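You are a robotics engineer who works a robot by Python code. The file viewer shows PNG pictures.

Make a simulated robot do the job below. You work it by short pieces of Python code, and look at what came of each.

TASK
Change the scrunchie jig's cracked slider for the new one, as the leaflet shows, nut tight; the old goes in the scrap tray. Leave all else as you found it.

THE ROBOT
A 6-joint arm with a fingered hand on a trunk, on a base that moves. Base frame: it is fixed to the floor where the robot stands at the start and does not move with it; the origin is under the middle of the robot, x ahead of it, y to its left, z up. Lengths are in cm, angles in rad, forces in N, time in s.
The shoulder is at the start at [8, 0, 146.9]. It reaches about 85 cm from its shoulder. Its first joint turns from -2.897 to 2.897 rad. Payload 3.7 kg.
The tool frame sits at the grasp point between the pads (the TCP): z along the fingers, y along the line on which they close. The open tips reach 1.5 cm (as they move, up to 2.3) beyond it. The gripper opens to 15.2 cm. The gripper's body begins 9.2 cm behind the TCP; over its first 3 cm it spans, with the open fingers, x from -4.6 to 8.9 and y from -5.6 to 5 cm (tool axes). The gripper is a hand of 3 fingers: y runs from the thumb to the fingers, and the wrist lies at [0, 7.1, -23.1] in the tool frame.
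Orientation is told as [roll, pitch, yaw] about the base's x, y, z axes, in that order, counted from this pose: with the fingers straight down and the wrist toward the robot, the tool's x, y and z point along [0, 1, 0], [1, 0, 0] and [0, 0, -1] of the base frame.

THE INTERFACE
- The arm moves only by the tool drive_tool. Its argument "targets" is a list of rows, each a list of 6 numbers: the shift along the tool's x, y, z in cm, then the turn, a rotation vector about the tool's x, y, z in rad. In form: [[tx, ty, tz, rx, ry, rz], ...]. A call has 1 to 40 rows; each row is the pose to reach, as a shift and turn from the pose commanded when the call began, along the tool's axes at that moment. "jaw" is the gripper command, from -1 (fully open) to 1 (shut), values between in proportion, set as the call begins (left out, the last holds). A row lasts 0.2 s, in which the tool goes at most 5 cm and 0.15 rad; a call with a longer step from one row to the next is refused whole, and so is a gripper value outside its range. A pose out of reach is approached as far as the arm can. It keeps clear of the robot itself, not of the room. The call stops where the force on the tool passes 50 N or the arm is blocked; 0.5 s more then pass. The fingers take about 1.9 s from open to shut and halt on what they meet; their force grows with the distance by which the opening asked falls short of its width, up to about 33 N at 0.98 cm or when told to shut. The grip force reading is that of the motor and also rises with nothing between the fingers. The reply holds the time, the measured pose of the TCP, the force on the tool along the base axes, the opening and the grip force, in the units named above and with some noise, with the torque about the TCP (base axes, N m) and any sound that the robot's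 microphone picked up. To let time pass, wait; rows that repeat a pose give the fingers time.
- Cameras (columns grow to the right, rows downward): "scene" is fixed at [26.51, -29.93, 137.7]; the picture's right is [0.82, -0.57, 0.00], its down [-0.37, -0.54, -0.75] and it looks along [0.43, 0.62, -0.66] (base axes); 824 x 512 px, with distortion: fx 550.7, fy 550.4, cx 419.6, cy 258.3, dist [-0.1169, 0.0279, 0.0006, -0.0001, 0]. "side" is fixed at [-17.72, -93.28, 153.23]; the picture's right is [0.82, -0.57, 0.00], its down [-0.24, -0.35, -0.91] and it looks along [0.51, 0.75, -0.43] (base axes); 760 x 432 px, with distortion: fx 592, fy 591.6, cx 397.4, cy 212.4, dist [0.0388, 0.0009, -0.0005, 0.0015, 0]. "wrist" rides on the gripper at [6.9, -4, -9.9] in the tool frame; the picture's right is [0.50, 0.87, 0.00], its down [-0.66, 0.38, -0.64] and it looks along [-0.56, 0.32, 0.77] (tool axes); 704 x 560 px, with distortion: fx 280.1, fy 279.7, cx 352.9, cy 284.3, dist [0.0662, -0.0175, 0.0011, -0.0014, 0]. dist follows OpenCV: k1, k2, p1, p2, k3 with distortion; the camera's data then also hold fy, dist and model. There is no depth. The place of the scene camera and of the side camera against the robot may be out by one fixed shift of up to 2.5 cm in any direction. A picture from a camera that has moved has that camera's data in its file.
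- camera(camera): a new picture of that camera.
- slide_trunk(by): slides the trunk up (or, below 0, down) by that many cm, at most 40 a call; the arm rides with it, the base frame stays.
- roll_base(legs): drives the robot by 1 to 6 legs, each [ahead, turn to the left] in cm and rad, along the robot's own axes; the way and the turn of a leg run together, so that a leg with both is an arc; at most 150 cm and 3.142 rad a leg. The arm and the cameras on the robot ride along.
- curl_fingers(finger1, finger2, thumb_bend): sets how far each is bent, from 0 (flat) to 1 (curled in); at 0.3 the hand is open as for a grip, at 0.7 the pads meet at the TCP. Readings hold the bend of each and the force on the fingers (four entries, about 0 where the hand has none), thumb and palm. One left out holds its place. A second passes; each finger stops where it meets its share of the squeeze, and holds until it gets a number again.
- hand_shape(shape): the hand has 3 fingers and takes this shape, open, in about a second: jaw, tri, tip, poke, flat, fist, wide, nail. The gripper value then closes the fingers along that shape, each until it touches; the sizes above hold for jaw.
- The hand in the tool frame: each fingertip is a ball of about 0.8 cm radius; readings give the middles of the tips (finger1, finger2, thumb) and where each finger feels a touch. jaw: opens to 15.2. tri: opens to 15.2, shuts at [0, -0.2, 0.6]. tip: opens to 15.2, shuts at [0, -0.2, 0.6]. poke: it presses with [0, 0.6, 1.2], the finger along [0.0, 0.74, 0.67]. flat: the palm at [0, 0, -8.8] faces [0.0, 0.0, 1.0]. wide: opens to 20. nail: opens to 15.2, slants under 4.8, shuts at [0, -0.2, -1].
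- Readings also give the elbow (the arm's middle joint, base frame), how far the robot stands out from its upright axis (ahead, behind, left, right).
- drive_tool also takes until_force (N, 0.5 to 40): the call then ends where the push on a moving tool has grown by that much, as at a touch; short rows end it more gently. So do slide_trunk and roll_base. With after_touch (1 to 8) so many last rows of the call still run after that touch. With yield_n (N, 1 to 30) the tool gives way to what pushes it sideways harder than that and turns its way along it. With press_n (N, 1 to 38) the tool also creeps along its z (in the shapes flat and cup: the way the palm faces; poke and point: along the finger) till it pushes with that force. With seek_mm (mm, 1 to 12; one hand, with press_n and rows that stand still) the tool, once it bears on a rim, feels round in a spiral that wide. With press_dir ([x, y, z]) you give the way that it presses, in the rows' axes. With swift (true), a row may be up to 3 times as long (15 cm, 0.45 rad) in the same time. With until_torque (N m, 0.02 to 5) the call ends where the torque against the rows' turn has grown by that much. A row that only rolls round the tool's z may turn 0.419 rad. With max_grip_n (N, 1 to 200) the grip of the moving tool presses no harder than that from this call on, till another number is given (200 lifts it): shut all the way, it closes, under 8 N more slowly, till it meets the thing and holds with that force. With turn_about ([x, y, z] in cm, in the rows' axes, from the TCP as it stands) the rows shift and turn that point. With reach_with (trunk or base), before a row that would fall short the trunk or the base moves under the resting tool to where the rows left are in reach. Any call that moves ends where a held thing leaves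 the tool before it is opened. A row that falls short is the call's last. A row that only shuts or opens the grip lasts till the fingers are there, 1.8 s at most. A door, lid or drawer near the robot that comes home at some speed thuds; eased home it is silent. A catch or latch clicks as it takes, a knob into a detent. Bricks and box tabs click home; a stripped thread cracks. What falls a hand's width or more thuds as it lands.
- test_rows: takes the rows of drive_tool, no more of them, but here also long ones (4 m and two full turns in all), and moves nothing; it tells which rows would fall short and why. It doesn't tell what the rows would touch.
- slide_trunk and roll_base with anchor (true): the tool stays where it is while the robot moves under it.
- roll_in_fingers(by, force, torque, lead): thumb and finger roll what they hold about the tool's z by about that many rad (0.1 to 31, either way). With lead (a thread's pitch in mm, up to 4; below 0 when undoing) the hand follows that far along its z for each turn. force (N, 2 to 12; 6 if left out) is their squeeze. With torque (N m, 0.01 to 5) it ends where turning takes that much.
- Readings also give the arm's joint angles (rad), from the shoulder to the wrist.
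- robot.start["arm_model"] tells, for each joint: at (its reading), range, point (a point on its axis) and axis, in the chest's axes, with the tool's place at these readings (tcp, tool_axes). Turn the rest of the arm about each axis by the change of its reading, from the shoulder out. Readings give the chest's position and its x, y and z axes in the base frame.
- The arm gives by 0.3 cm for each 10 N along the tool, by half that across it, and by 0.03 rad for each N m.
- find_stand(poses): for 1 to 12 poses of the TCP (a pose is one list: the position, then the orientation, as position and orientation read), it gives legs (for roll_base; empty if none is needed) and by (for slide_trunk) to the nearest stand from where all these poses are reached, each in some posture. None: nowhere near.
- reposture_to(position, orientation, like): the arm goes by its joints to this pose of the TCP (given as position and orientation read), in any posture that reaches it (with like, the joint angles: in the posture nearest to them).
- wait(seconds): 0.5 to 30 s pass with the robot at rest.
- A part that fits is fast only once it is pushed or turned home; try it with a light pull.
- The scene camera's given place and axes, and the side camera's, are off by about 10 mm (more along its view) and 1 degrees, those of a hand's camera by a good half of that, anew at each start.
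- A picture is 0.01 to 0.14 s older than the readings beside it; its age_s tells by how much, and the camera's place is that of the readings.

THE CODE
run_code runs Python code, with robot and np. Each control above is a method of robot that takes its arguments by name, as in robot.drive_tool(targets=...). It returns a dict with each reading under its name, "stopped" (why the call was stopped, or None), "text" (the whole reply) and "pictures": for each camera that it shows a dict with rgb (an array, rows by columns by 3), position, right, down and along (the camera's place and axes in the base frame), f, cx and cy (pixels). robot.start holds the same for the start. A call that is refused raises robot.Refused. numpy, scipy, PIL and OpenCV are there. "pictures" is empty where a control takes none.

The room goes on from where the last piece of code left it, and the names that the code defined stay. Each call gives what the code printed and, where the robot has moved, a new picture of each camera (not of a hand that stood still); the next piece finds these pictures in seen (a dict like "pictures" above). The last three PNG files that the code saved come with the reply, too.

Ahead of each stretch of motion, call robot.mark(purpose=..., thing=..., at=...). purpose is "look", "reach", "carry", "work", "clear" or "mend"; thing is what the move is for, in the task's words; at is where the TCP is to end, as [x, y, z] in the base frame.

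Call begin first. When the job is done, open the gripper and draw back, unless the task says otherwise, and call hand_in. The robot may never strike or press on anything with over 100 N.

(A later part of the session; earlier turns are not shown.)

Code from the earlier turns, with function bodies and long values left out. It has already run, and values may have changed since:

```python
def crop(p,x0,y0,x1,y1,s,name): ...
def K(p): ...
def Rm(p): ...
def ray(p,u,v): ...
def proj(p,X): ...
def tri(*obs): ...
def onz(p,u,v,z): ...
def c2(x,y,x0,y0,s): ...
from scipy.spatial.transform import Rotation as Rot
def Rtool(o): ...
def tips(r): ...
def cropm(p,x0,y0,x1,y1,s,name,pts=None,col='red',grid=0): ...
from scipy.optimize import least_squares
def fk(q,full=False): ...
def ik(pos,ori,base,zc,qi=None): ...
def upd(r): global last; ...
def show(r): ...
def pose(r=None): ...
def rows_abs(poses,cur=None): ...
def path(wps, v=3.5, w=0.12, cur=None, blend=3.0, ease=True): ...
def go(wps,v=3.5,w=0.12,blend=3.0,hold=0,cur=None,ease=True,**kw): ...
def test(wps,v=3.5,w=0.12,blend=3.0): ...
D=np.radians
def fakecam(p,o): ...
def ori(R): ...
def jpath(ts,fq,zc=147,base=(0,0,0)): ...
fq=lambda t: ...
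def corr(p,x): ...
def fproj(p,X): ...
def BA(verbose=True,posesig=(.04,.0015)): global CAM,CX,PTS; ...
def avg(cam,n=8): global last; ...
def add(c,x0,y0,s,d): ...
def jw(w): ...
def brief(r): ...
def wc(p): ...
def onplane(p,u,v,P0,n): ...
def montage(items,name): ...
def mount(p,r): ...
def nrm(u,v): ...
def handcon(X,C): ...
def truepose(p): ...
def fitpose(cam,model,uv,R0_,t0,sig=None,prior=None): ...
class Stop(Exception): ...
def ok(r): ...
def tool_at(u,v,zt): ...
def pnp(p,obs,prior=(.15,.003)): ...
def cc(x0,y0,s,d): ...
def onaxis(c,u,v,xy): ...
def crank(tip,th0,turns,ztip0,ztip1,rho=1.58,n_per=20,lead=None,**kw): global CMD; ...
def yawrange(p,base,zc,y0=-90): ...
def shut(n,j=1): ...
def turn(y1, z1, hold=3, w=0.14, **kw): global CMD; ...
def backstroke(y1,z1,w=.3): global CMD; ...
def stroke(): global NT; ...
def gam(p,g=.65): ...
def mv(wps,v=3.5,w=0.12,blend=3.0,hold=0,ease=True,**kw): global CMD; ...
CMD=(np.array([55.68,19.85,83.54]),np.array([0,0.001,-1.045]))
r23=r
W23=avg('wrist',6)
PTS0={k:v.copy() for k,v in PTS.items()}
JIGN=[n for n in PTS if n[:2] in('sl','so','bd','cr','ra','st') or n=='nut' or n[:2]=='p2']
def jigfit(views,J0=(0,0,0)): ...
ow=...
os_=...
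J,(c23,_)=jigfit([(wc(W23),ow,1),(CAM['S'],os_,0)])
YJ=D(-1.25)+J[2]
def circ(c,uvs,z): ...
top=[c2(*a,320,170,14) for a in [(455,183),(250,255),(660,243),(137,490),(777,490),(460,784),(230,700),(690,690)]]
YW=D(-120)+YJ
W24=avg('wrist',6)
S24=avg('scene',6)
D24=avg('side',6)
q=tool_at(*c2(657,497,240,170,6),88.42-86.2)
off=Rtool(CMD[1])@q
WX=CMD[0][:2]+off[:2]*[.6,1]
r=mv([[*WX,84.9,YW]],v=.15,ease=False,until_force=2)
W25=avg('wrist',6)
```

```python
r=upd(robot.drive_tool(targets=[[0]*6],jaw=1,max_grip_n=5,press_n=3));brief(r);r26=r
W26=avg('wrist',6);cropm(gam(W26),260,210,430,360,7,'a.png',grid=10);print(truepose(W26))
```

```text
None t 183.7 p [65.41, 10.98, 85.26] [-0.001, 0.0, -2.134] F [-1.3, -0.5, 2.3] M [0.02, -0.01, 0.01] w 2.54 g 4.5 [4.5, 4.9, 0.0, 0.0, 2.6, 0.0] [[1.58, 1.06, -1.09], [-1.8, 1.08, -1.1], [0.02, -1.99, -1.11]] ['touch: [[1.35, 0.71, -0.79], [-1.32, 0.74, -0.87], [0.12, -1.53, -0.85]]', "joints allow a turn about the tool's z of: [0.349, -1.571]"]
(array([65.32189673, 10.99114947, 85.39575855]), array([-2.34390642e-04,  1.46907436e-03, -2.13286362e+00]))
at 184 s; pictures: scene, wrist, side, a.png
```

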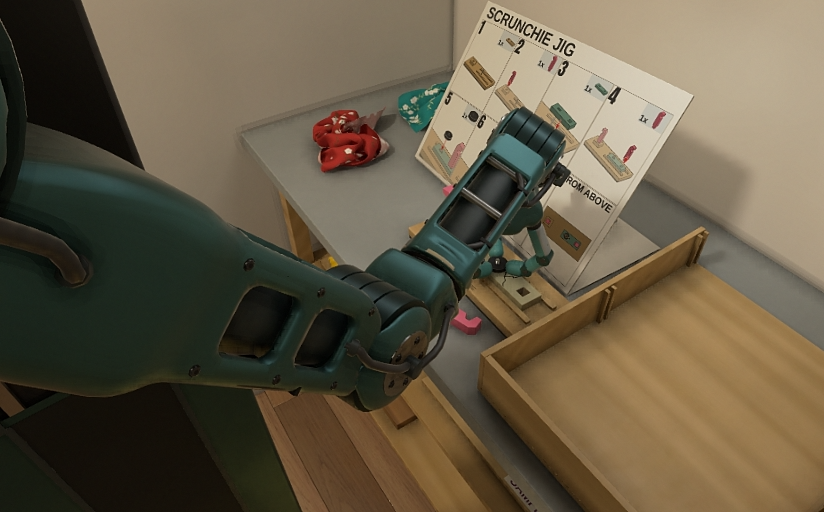

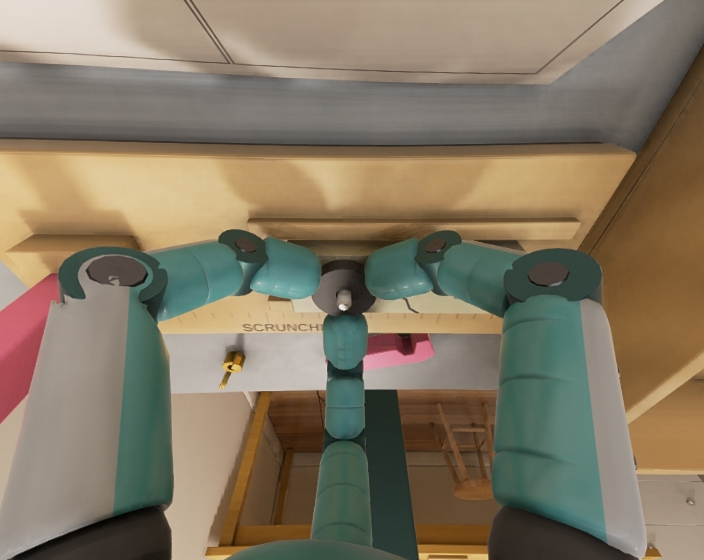

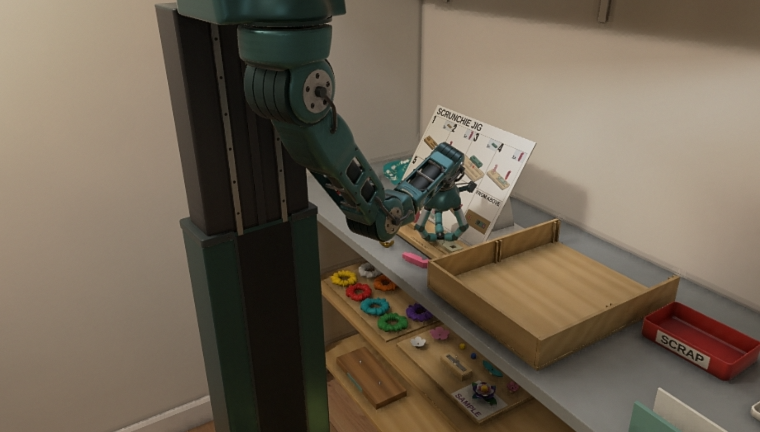

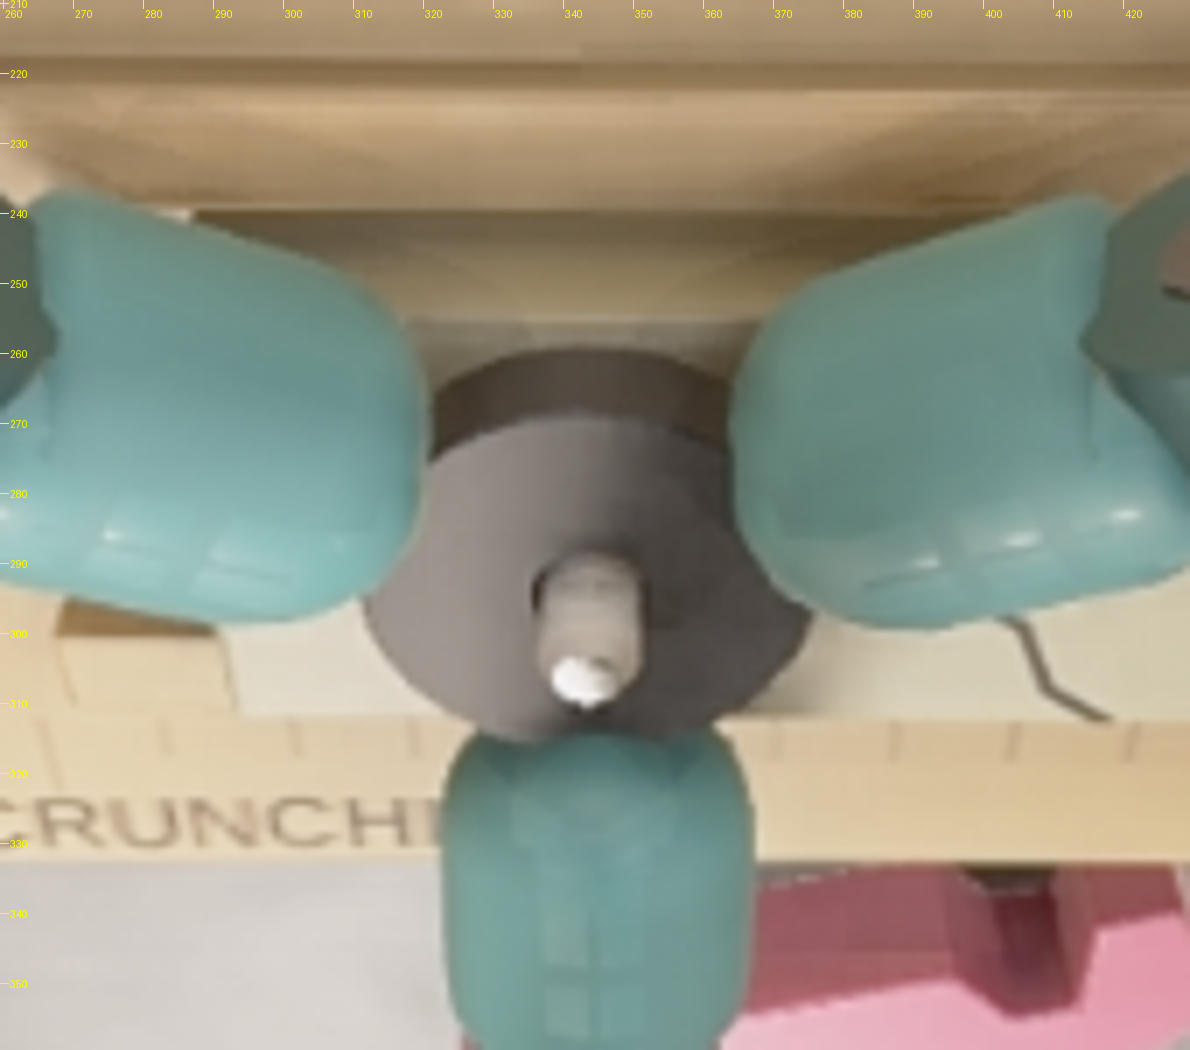

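```python
CMD=(np.array([*WX,85.25]),np.array([0,0,YW]))
robot.mark(purpose='carry',thing='washer',at=[*WX,87.2])
r=ok(mv([[*WX,87.2,YW]],v=.7));r27=r
W27=avg('wrist',6);cropm(gam(W27),260,210,430,360,7,'a.png',grid=10);print(truepose(W27))
D27=avg('side',8);S27=avg('scene',6);montage([(gam(S27),455,215,545,295,8),(gam(D27),410,200,470,255,11)],'b.png')
```

```text
None t 185.0 p [65.3, 11.06, 87.16] [-0.002, 0.0, -2.134] F [0.0, 0.9, 0.4] M [0.0, -0.01, -0.01] w 2.41 g 3.4 [2.7, 2.9, 0.0, 0.0, 1.6, 0.0] [[1.56, 1.02, -0.97], [-1.76, 1.0, -1.03], [0.04, -1.97, -0.95]] ['touch: [[1.09, 0.57, -0.94], [-1.22, 0.72, -0.85], [0.1, -1.38, -0.85]]', "joints allow a turn about the tool's z of: [0.349, -1.571]"]
(array([65.32360079, 11.10739676, 87.20231432]), array([-1.44552279e-04, -3.28055426e-04, -2.13434222e+00]))
at 185 s; pictures: scene, wrist, side, a.png, t.png, b.png
```

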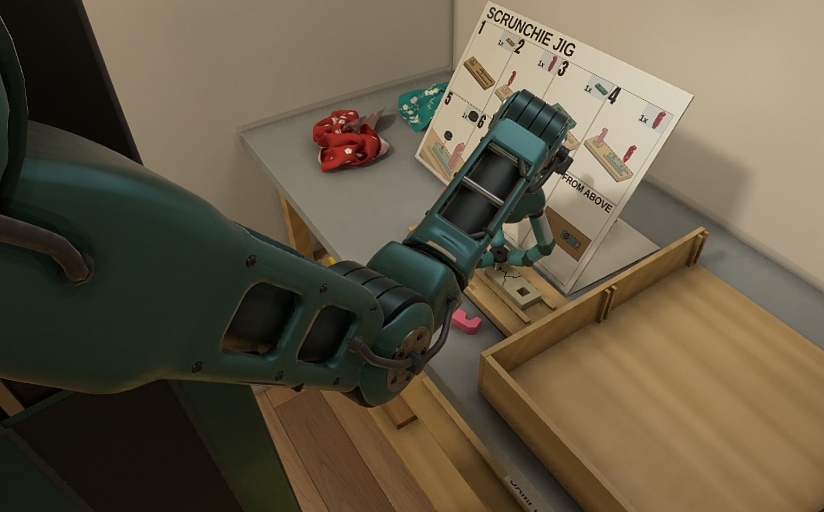

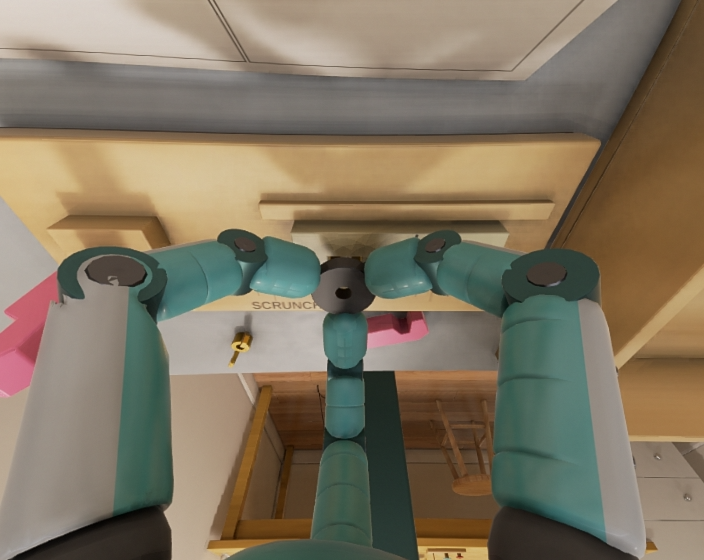

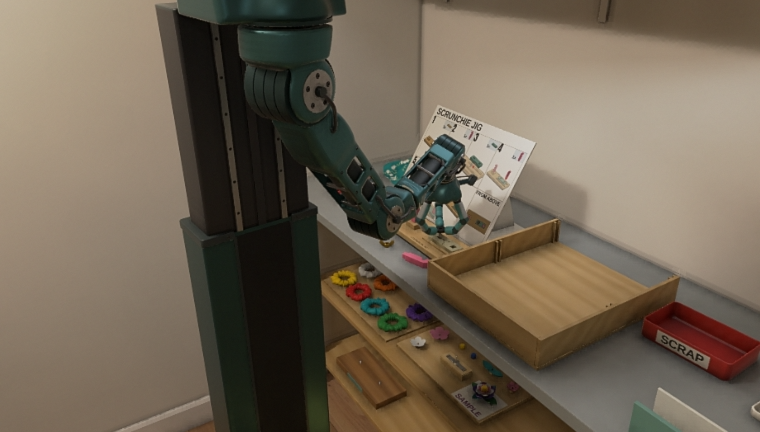

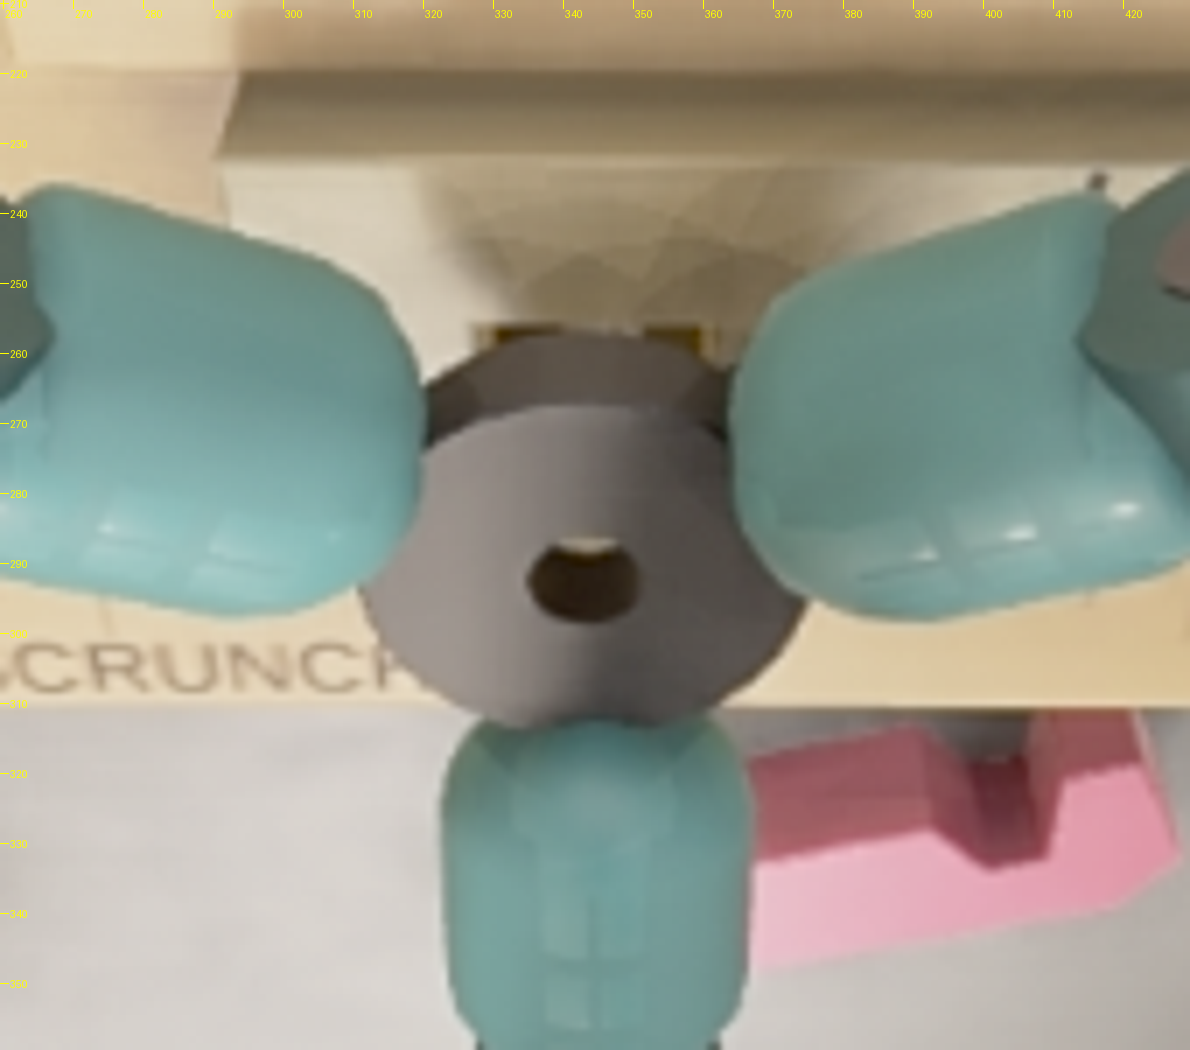

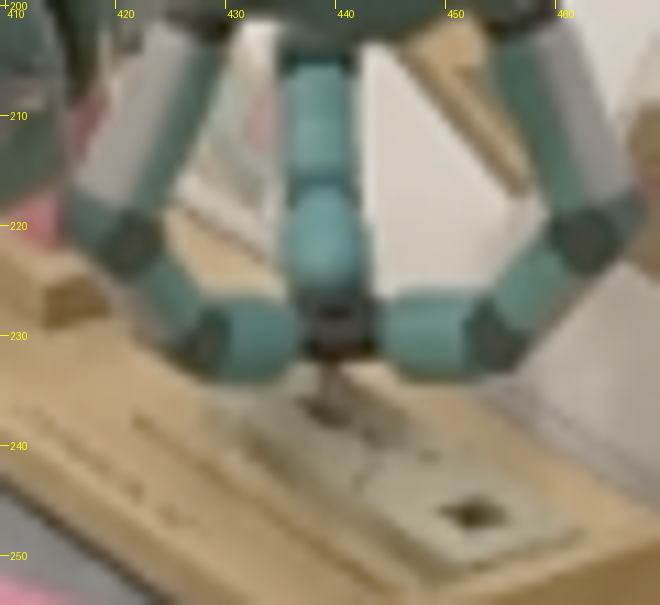

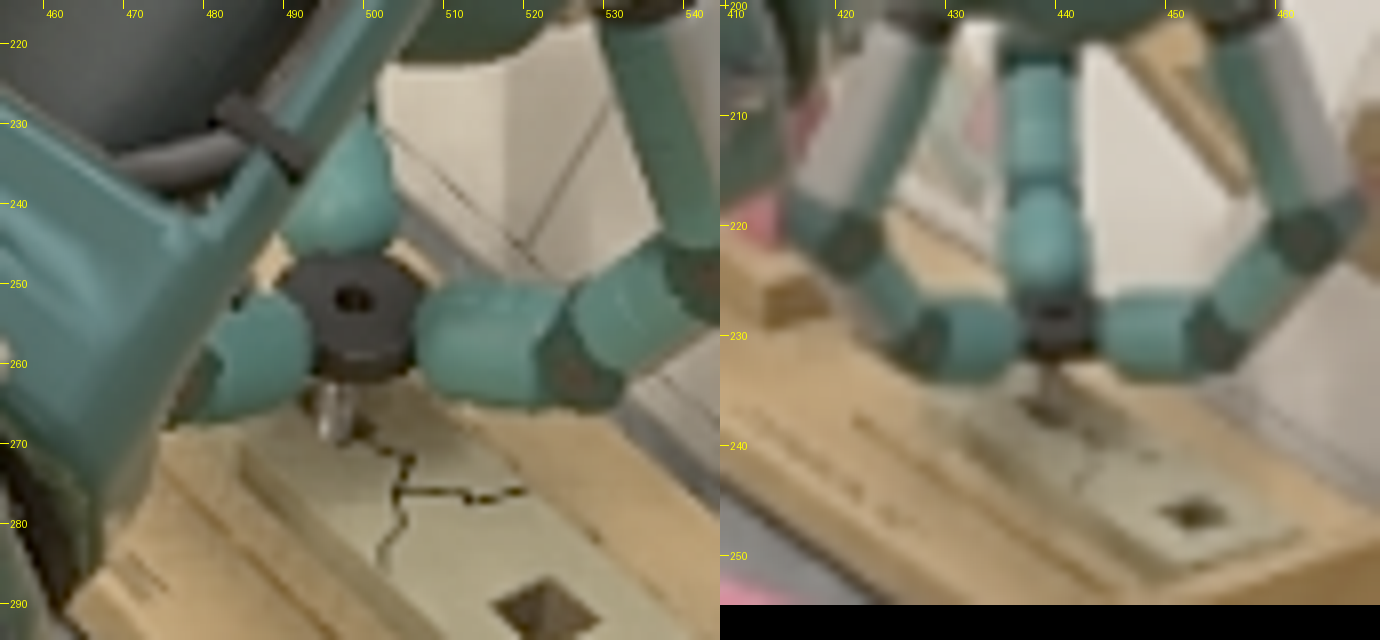

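```python
robot.mark(purpose='carry',thing='washer',at=[54.8,30,82.1])
YP=D(-100)
r=ok(mv([[63.5,11.3,87.4,D(-120)],[57.2,13.5,86.8,D(-112)],[55.2,24,85.8,D(-103)],[54.8,30,84.8,YP],[54.8,30,82.8,YP]],v=2.2,blend=2))
r=mv([[54.8,30,81.6,YP]],v=.2,ease=False,until_force=2);brief(r)
assert r['position'][2]<82.4
robot.mark(purpose='clear',thing='washer',at=[54.8,30,88])
r=ok(upd(robot.drive_tool(targets=[[0,0,-.15,0,0,0]],jaw=jw(4.0))));CMD=pose(r);r28=r
W28=avg('wrist',6);cropm(gam(W28),240,190,450,360,6,'a.png',grid=10);print(truepose(W28))
```

```text
Traceback (most recent call last):
  File "code56", line 4, in <module>
    r=ok(mv([[63.5,11.3,87.4,D(-120)],[57.2,13.5,86.8,D(-112)],[55.2,24,85.8,D(-103)],[54.8,30,84.8,YP],[54.8,30,82.8,YP]],v=2.2,blend=2))
         ~~^^^^^^^^^^^^^^^^^^^^^^^^^^^^^^^^^^^^^^^^^^^^^^^^^^^^^^^^^^^^^^^^^^^^^^^^^^^^^^^^^^^^^^^^^^^^^^^^^^^^^^^^^^^^^^^^^^^^^^^^^^^^^^
  File "code47", line 6, in mv
    if 'every row is in reach' not in t: raise Stop(t)
                                         ^^^^^^^^^^^^^
Stop: would fall short: row 11, 12, 13, 14 (row 11: the arm would meet the robot's body; short by 1.0 cm and 0.017 rad; the last pose is in reach with the trunk moved by 5.0 cm; with reach_with the robot looks for a place from which the rows are in reach)
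fingertips at the last pose, as now bent (base frame): [[56.3, 28.8, 83.7], [52.9, 29.4, 83.7], [55.2, 32.1, 83.7]]
at 185 s; pictures: scene, wrist, side
```

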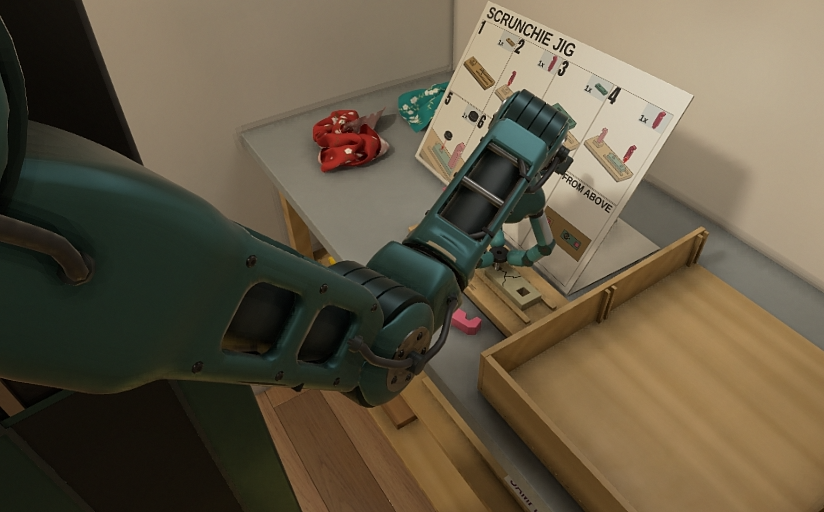

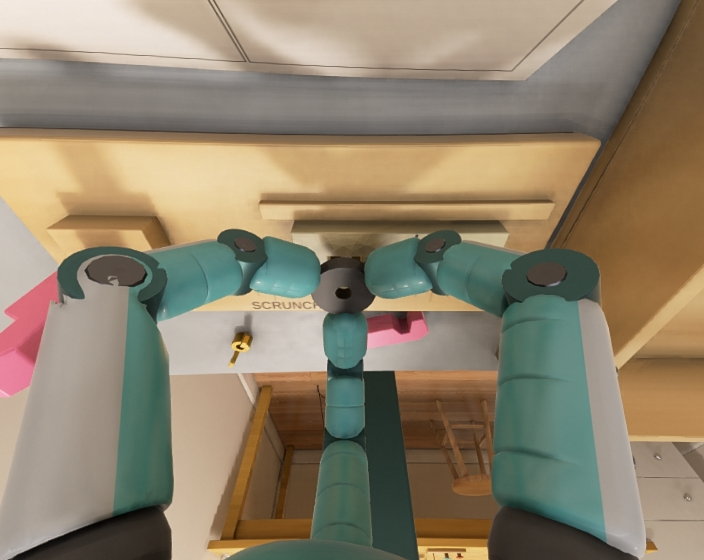

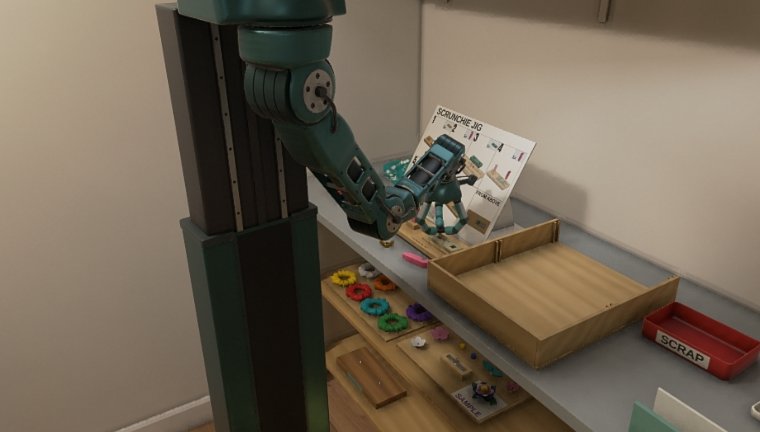

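```python
def reach(wps,**kw):
    t=robot.test_rows(targets=rows_abs(path(wps,kw.get('v',2.2),kw.get('w',.12),CMD,kw.get('blend',2)),CMD))['text'];return 'every row' in t,t.split('\n')[0][:200]
for yp,xy in [(-80,(55,30)),(-70,(55,30)),(-62,(55,30))]:
    YP=D(yp);wp=[[63.5,11.3,87.4,D(-120)],[57.2,13.5,86.8,D(-104)],[55.0,24,85.8,D(yp-8)],[*xy,84.8,YP],[*xy,82.8,YP]]
    g,t=reach(wp+[[*xy,81.6,YP]]);print(yp,t)
    if g: break
assert g
r=ok(mv(wp,v=2.2,blend=2))
r=mv([[*xy,81.6,YP]],v=.2,ease=False,until_force=2);brief(r)
assert r['position'][2]<82.4
robot.mark(purpose='clear',thing='washer',at=[*xy,88])
r=ok(upd(robot.drive_tool(targets=[[0,0,-.15,0,0,0]],jaw=jw(4.0))));CMD=pose(r);r28=r
W28=avg('wrist',6);cropm(gam(W28),240,190,450,360,6,'a.png',grid=10);print(truepose(W28))
```

```text
-80 every row is in reach
None t 188.3 p [55.03, 30.12, 82.87] [0.001, -0.002, -1.396] F [0.5, -0.3, 0.4] M [0.0, 0.01, 0.01] w 2.37 g 5.0 [3.5, 3.5, 0.0, 0.0, 2.3, 0.1] [[1.7, 0.86, -1.0], [-1.76, 1.0, -1.03], [0.04, -1.97, -0.95]] ['touch: [[1.13, 0.64, -0.8], [-1.24, 0.66, -0.8], [0.14, -1.38, -0.86]]', "joints allow a turn about the tool's z of: [0.175, -0.524]"]
stopped in row 7: the force on the tool changed by as much as was asked; the commanded pose now lies on the row's line, as far along as the tool got t 190.5 p [55.05, 30.08, 81.72] [0.001, -0.002, -1.398] F [0.8, 0.4, -0.3] M [0.01, 0.02, 0.0] w 2.45 g 4.9 [3.8, 3.9, 0.1, 0.1, 2.8, 0.0] [[1.58, 0.82, -1.06], [-1.64, 1.01, -1.04], [-0.02, -2.04, -1.11]] ['touch: [[1.03, 0.45, -0.87], [-1.16, 0.65, -0.87], [0.13, -1.39, -0.94]]', "joints allow a turn about the tool's z of: [0.175, -0.349]", "stopped in row 7: the force on the tool changed by as much as was asked; the commanded pose now lies on the row's line, as far along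 as the tool got"]
None t 191.2 p [55.1, 30.1, 81.85] [0.001, -0.002, -1.398] F [0.5, 0.4, 0.0] M [-0.01, 0.04, 0.01] w 2.74 g 0.0 [0.1, 0.0, 0.0, 0.0, 0.0, 0.0] [[1.79, 1.01, -1.18], [-1.85, 1.06, -1.1], [-0.04, -2.23, -1.04]] ["joints allow a turn about the tool's z of: [0.175, -0.349]"]
(array([55.08610127, 30.24010532, 81.81815648]), array([ 0.00257427, -0.00148678, -1.39694444]))
at 191 s; pictures: scene, wrist, side, a.png
```

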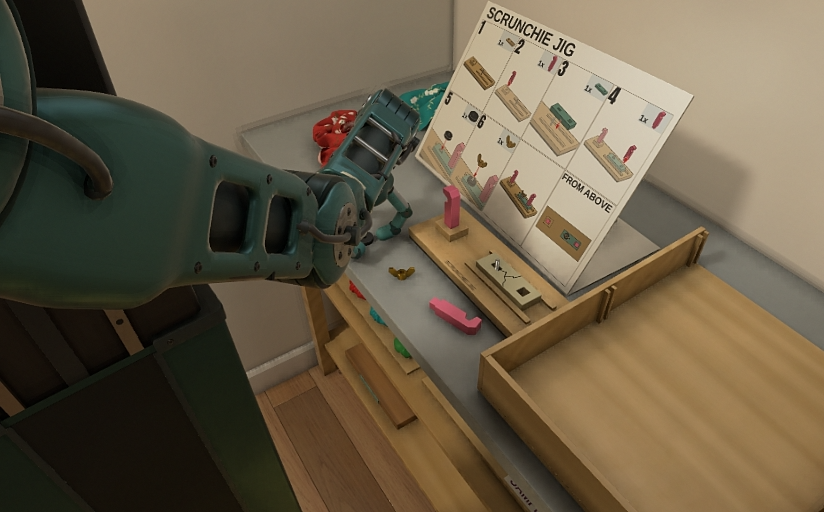

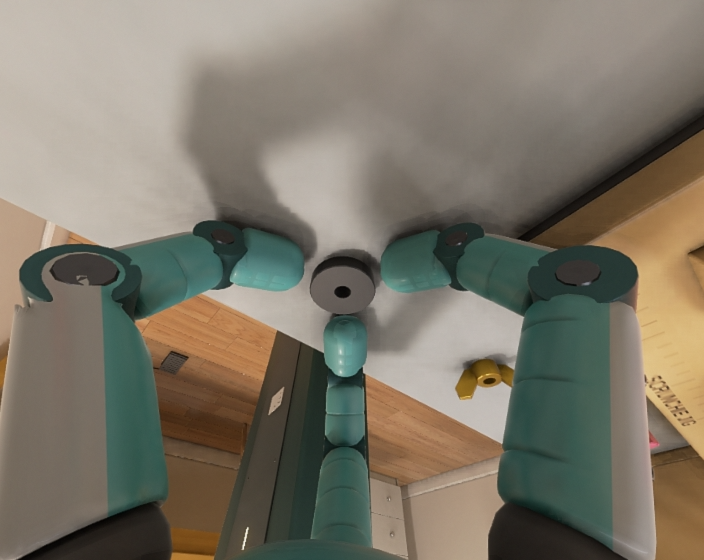

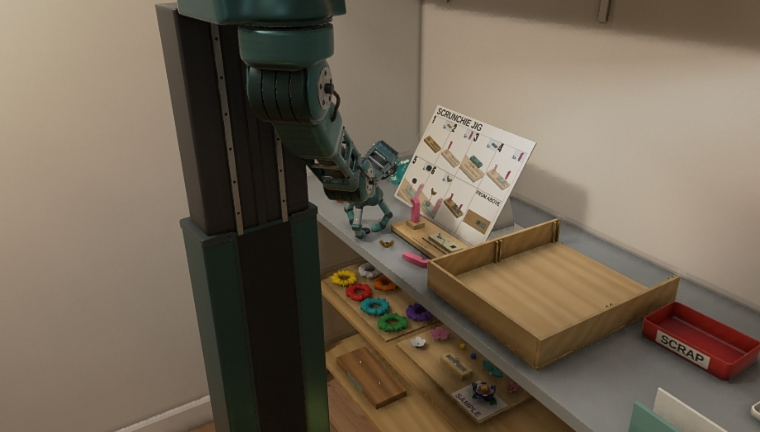

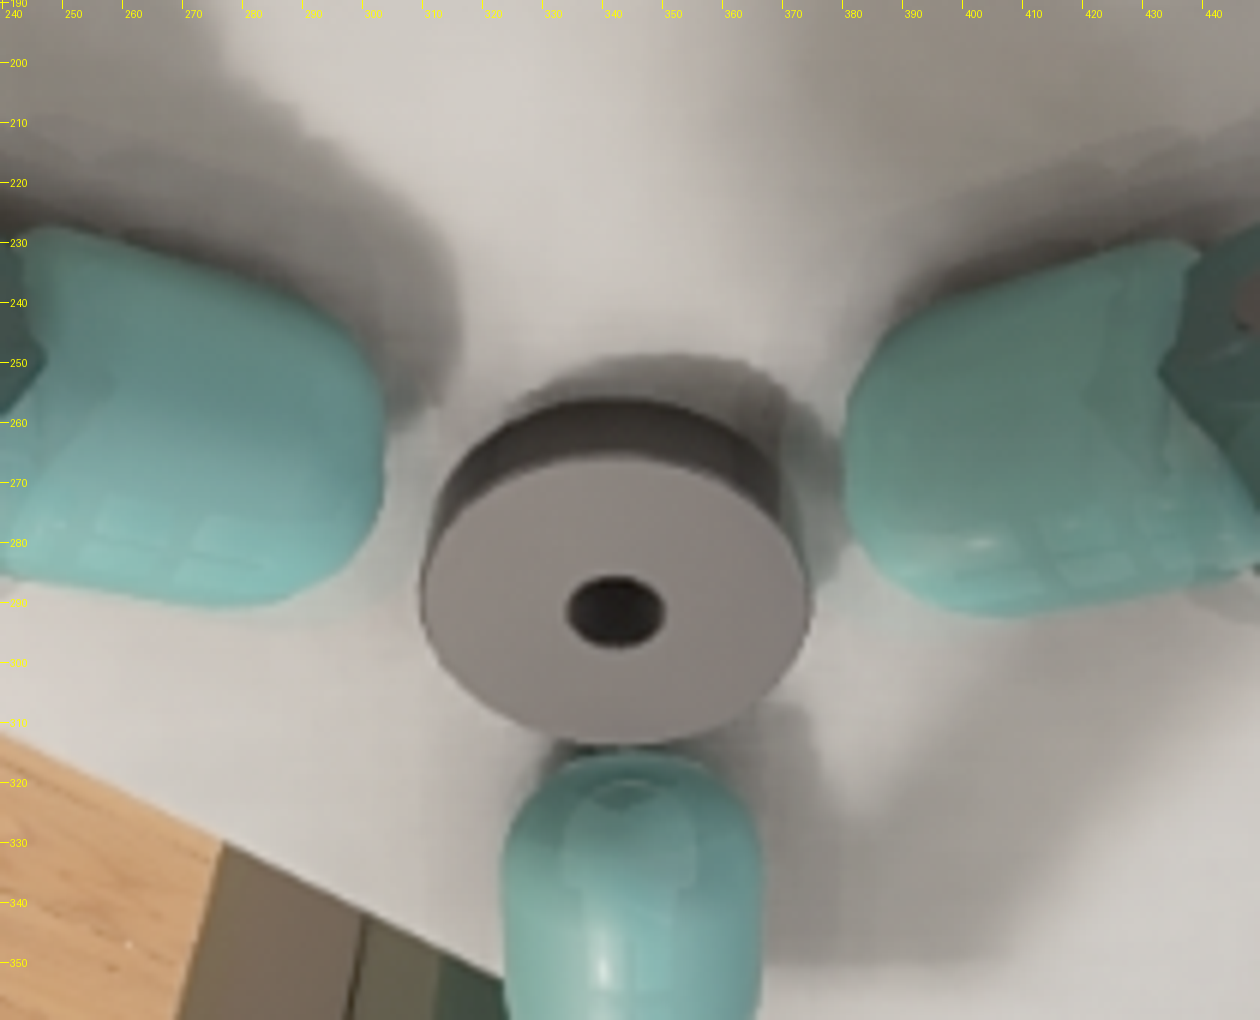

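```python
WASH=onz(wc(W28),*c2(616,612,240,190,6),82.68);print('washer',WASH)
S28=avg('scene',8)
NUT=onz(CAM['S'],401.3,272.5,82.85);print('nut',NUT)
slc=np.mean([PTS[n] for n in('sl_FL','sl_FR','sl_NL','sl_NR')],0);print('slider',slc)
ex=np.array([np.cos(YJ),np.sin(YJ),0]);ey=np.array([-np.sin(YJ),np.cos(YJ),0])
G=slc+ex*.9;YS=D(-120)+YJ
robot.mark(purpose='reach',thing='cracked slider',at=[G[0],G[1],85.9])
r=ok(mv([[55.1,30,86.5,D(-80)],[55.3,20,91,D(-95)],[62,11,93,D(-115)]],v=3,blend=3))
r=ok(upd(robot.hand_shape(shape='jaw')))
r=ok(mv([[G[0],G[1],91.5,YS],[G[0],G[1],88.6,YS]],v=1.1,blend=2,jaw=jw(6.6)));r29=r
W29=avg('wrist',6);cropm(wc(W29),160,150,540,330,3.5,'a.png',[PTS[n] for n in('sl_FL','sl_FR','sl_NL','sl_NR','stud')],grid=10);print(truepose(W29))
cropm(S28,380,240,560,345,7,'b.png',grid=10)
```

```text
washer [55.24 30.47 82.68]
nut [55.47 20.04 82.85]
slider [65.17694583  8.65059602 85.49133536]
None t 194.3 p [61.95, 10.91, 92.91] [0.003, 0.006, -2.009] F [-0.5, 0.0, 0.6] M [-0.01, -0.03, 0.0] w 3.91 g 0.0 [0.1, 0.0, 0.0, 0.1, 0.1, 0.0] [[2.45, 1.42, -0.88], [-2.34, 1.36, -0.98], [0.03, -2.88, -0.97]] ["joints allow a turn about the tool's z of: [0.524, -0.873]"]
None t 195.2 p [61.94, 10.92, 92.89] [0.003, 0.006, -2.009] F [-0.4, 0.1, -0.1] M [-0.01, 0.01, -0.03] w 14.12 g 0.0 [0.1, 0.1, 0.0, 0.0, 0.1, 0.1] [[7.22, 4.18, 0.66], [-7.2, 4.24, 0.69], [0.01, -8.3, 0.64]] []
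None t 197.9 p [65.96, 8.54, 88.55] [-0.004, 0.001, -2.14] F [-0.4, 0.4, 0.4] M [0.0, 0.03, 0.04] w 6.63 g 0.1 [0.0, 0.0, 0.0, 0.0, 0.1, 0.1] [[3.59, 2.02, 0.62], [-3.59, 2.13, 0.56], [0.02, -4.08, 0.67]] ["joints allow a turn about the tool's z of: [0.349, -1.745]"]
(array([65.85812198,  8.67063771, 88.51741725]), array([-3.49979615e-03,  1.72621606e-03, -2.13911612e+00]))
at 198 s; pictures: scene, wrist, side, a.png, b.png
```

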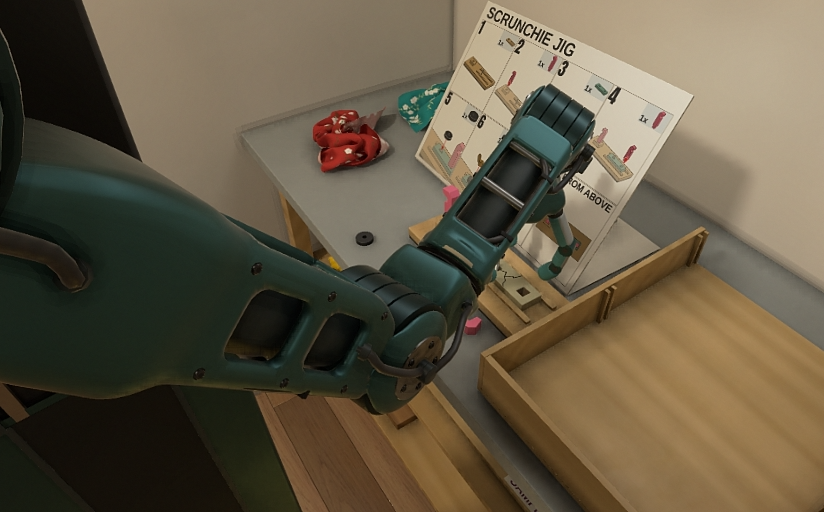

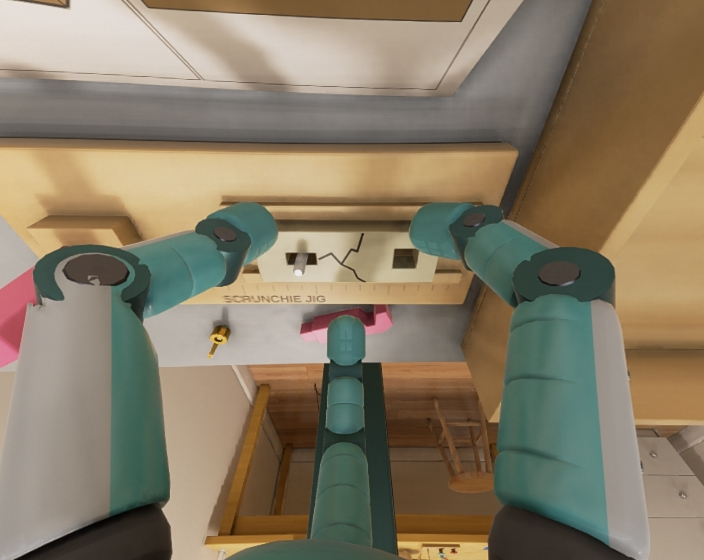

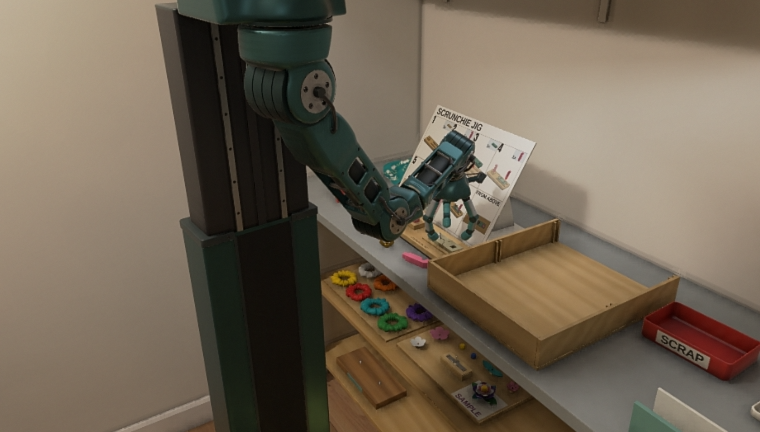

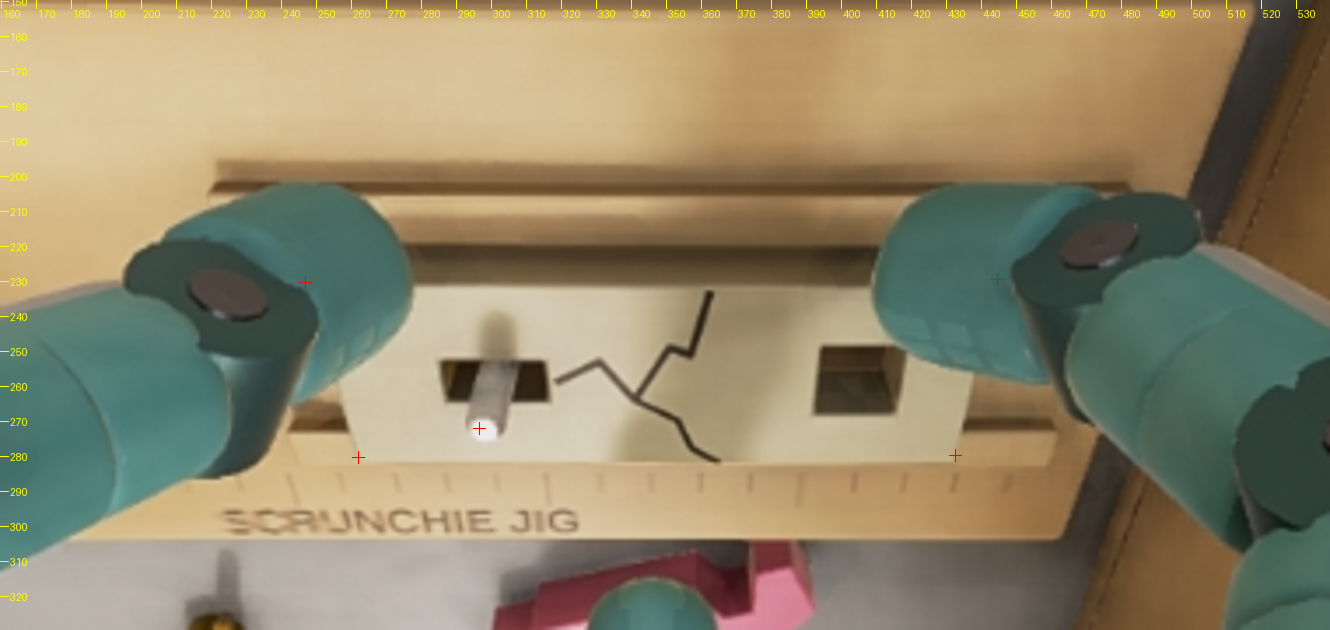

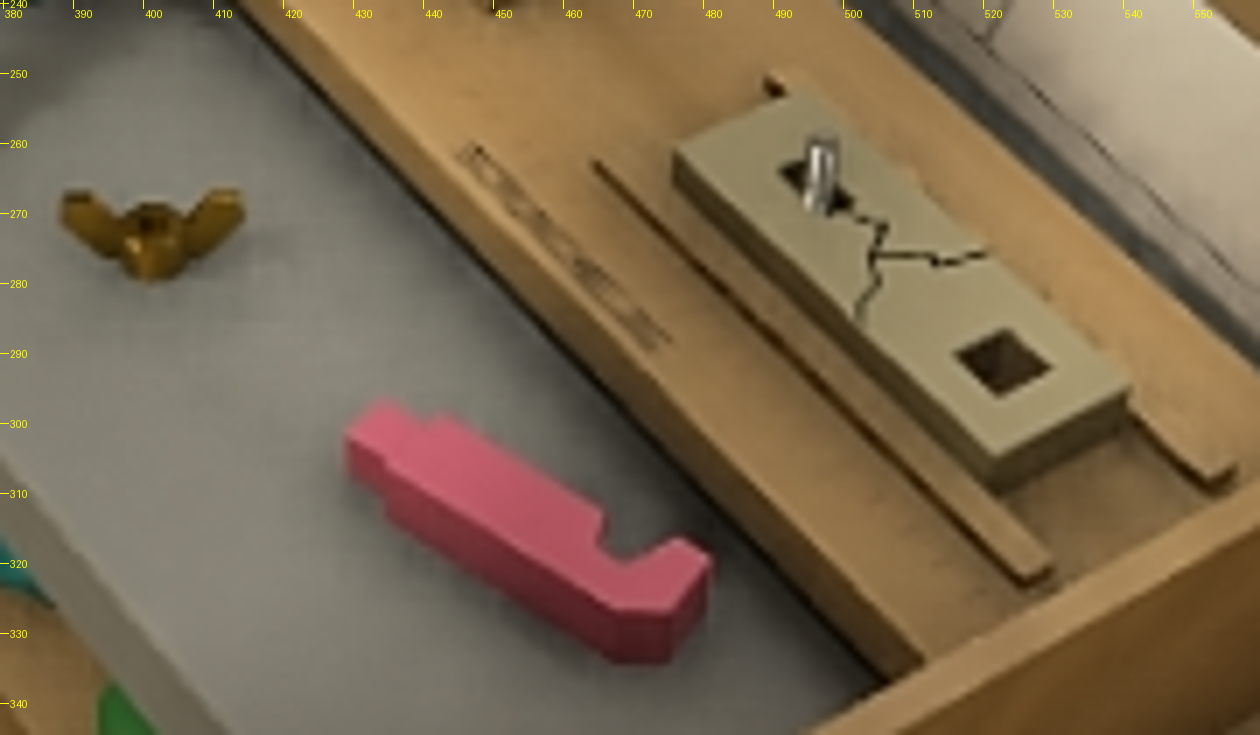

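```python
r=ok(mv([[G[0]+.03,G[1],85.97,YS]],v=.7,until_force=3))
r=ok(shut(9));r30=r;W30=avg('wrist',5)
robot.mark(purpose='carry',thing='cracked slider',at=[81,-47,84.5])
r=ok(mv([[G[0]+.03,G[1],89.8,YS]],v=.7,until_force=6));r31=r
W31=avg('wrist',6);montage([(W30,220,170,470,340,3),(W31,220,170,470,340,3)],'a.png');print(truepose(W30))
```

```text
stopped in row 6: the force on the tool changed by as much as was asked; the commanded pose now lies on the row's line, as far along as the tool got t 199.9 p [66.06, 8.59, 86.31] [-0.004, 0.001, -2.14] F [0.9, 0.6, 1.1] M [-0.03, -0.01, 0.03] w 6.62 g 0.1 [0.6, 0.1, 0.0, 0.0, 0.0, 0.1] [[3.6, 2.11, 0.61], [-3.59, 2.13, 0.56], [0.02, -4.08, 0.67]] ['touch: [[3.25, 2.46, 1.58], -, -]', "joints allow a turn about the tool's z of: [0.349, -1.571]", "stopped in row 6: the force on the tool changed by as much as was asked; the commanded pose now lies on the row's line, as far along as the tool got"]
Traceback (most recent call last):
  File "code59", line 2, in <module>
    r=ok(mv([[G[0]+.03,G[1],85.97,YS]],v=.7,until_force=3))
  File "code29", line 5, in ok
    if r['stopped']: raise Stop(r['stopped'])
                     ^^^^^^^^^^^^^^^^^^^^^^^^
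Stop: stopped in row 6: the force on the tool changed by as much as was asked; the commanded pose now lies on the row's line, as far along as the tool got
at 200 s; pictures: scene, wrist, side
```

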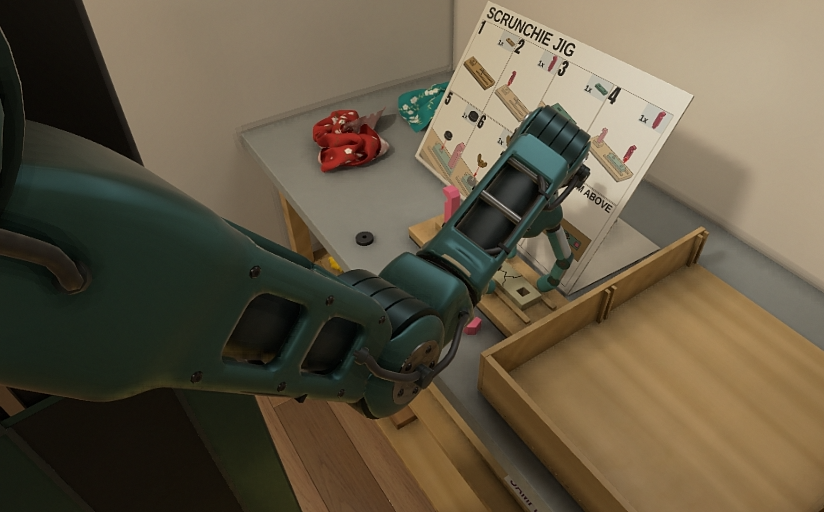

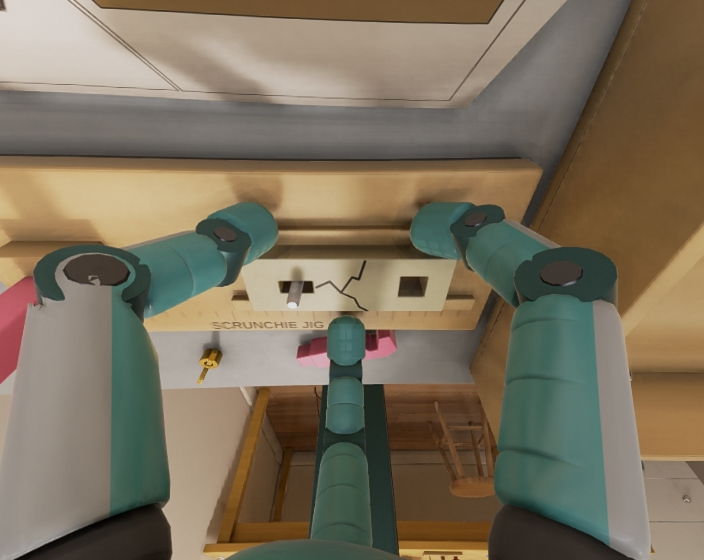

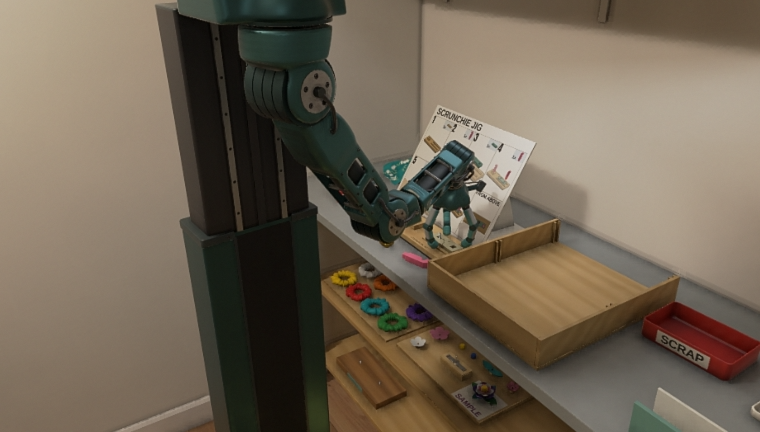

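```python
r=upd(robot.drive_tool(targets=[[0]*6],jaw=1,max_grip_n=9,press_n=3));brief(r);r30=r;W30=avg('wrist',5)
cropm(gam(W30),220,190,470,350,5,'a.png',grid=10);print(truepose(W30))
```

```text
None t 201.8 p [66.04, 8.62, 86.31] [-0.004, 0.001, -2.14] F [1.3, 0.2, 2.5] M [0.01, 0.01, -0.02] w 4.2 g 8.8 [5.8, 10.3, 0.0, 0.0, 5.3, 0.0] [[2.17, 1.33, 0.49], [-2.73, 1.64, 0.63], [0.07, -2.46, 0.44]] ['touch: [[1.63, 1.49, 0.71], [-2.43, 1.43, 0.74], [-0.55, -2.13, 0.74]]', "joints allow a turn about the tool's z of: [0.349, -1.571]"]
(array([66.10691985,  8.73031272, 86.30953325]), array([-1.54959789e-03,  3.03685198e-04, -2.13936064e+00]))
at 202 s; pictures: scene, wrist, side, a.png
```

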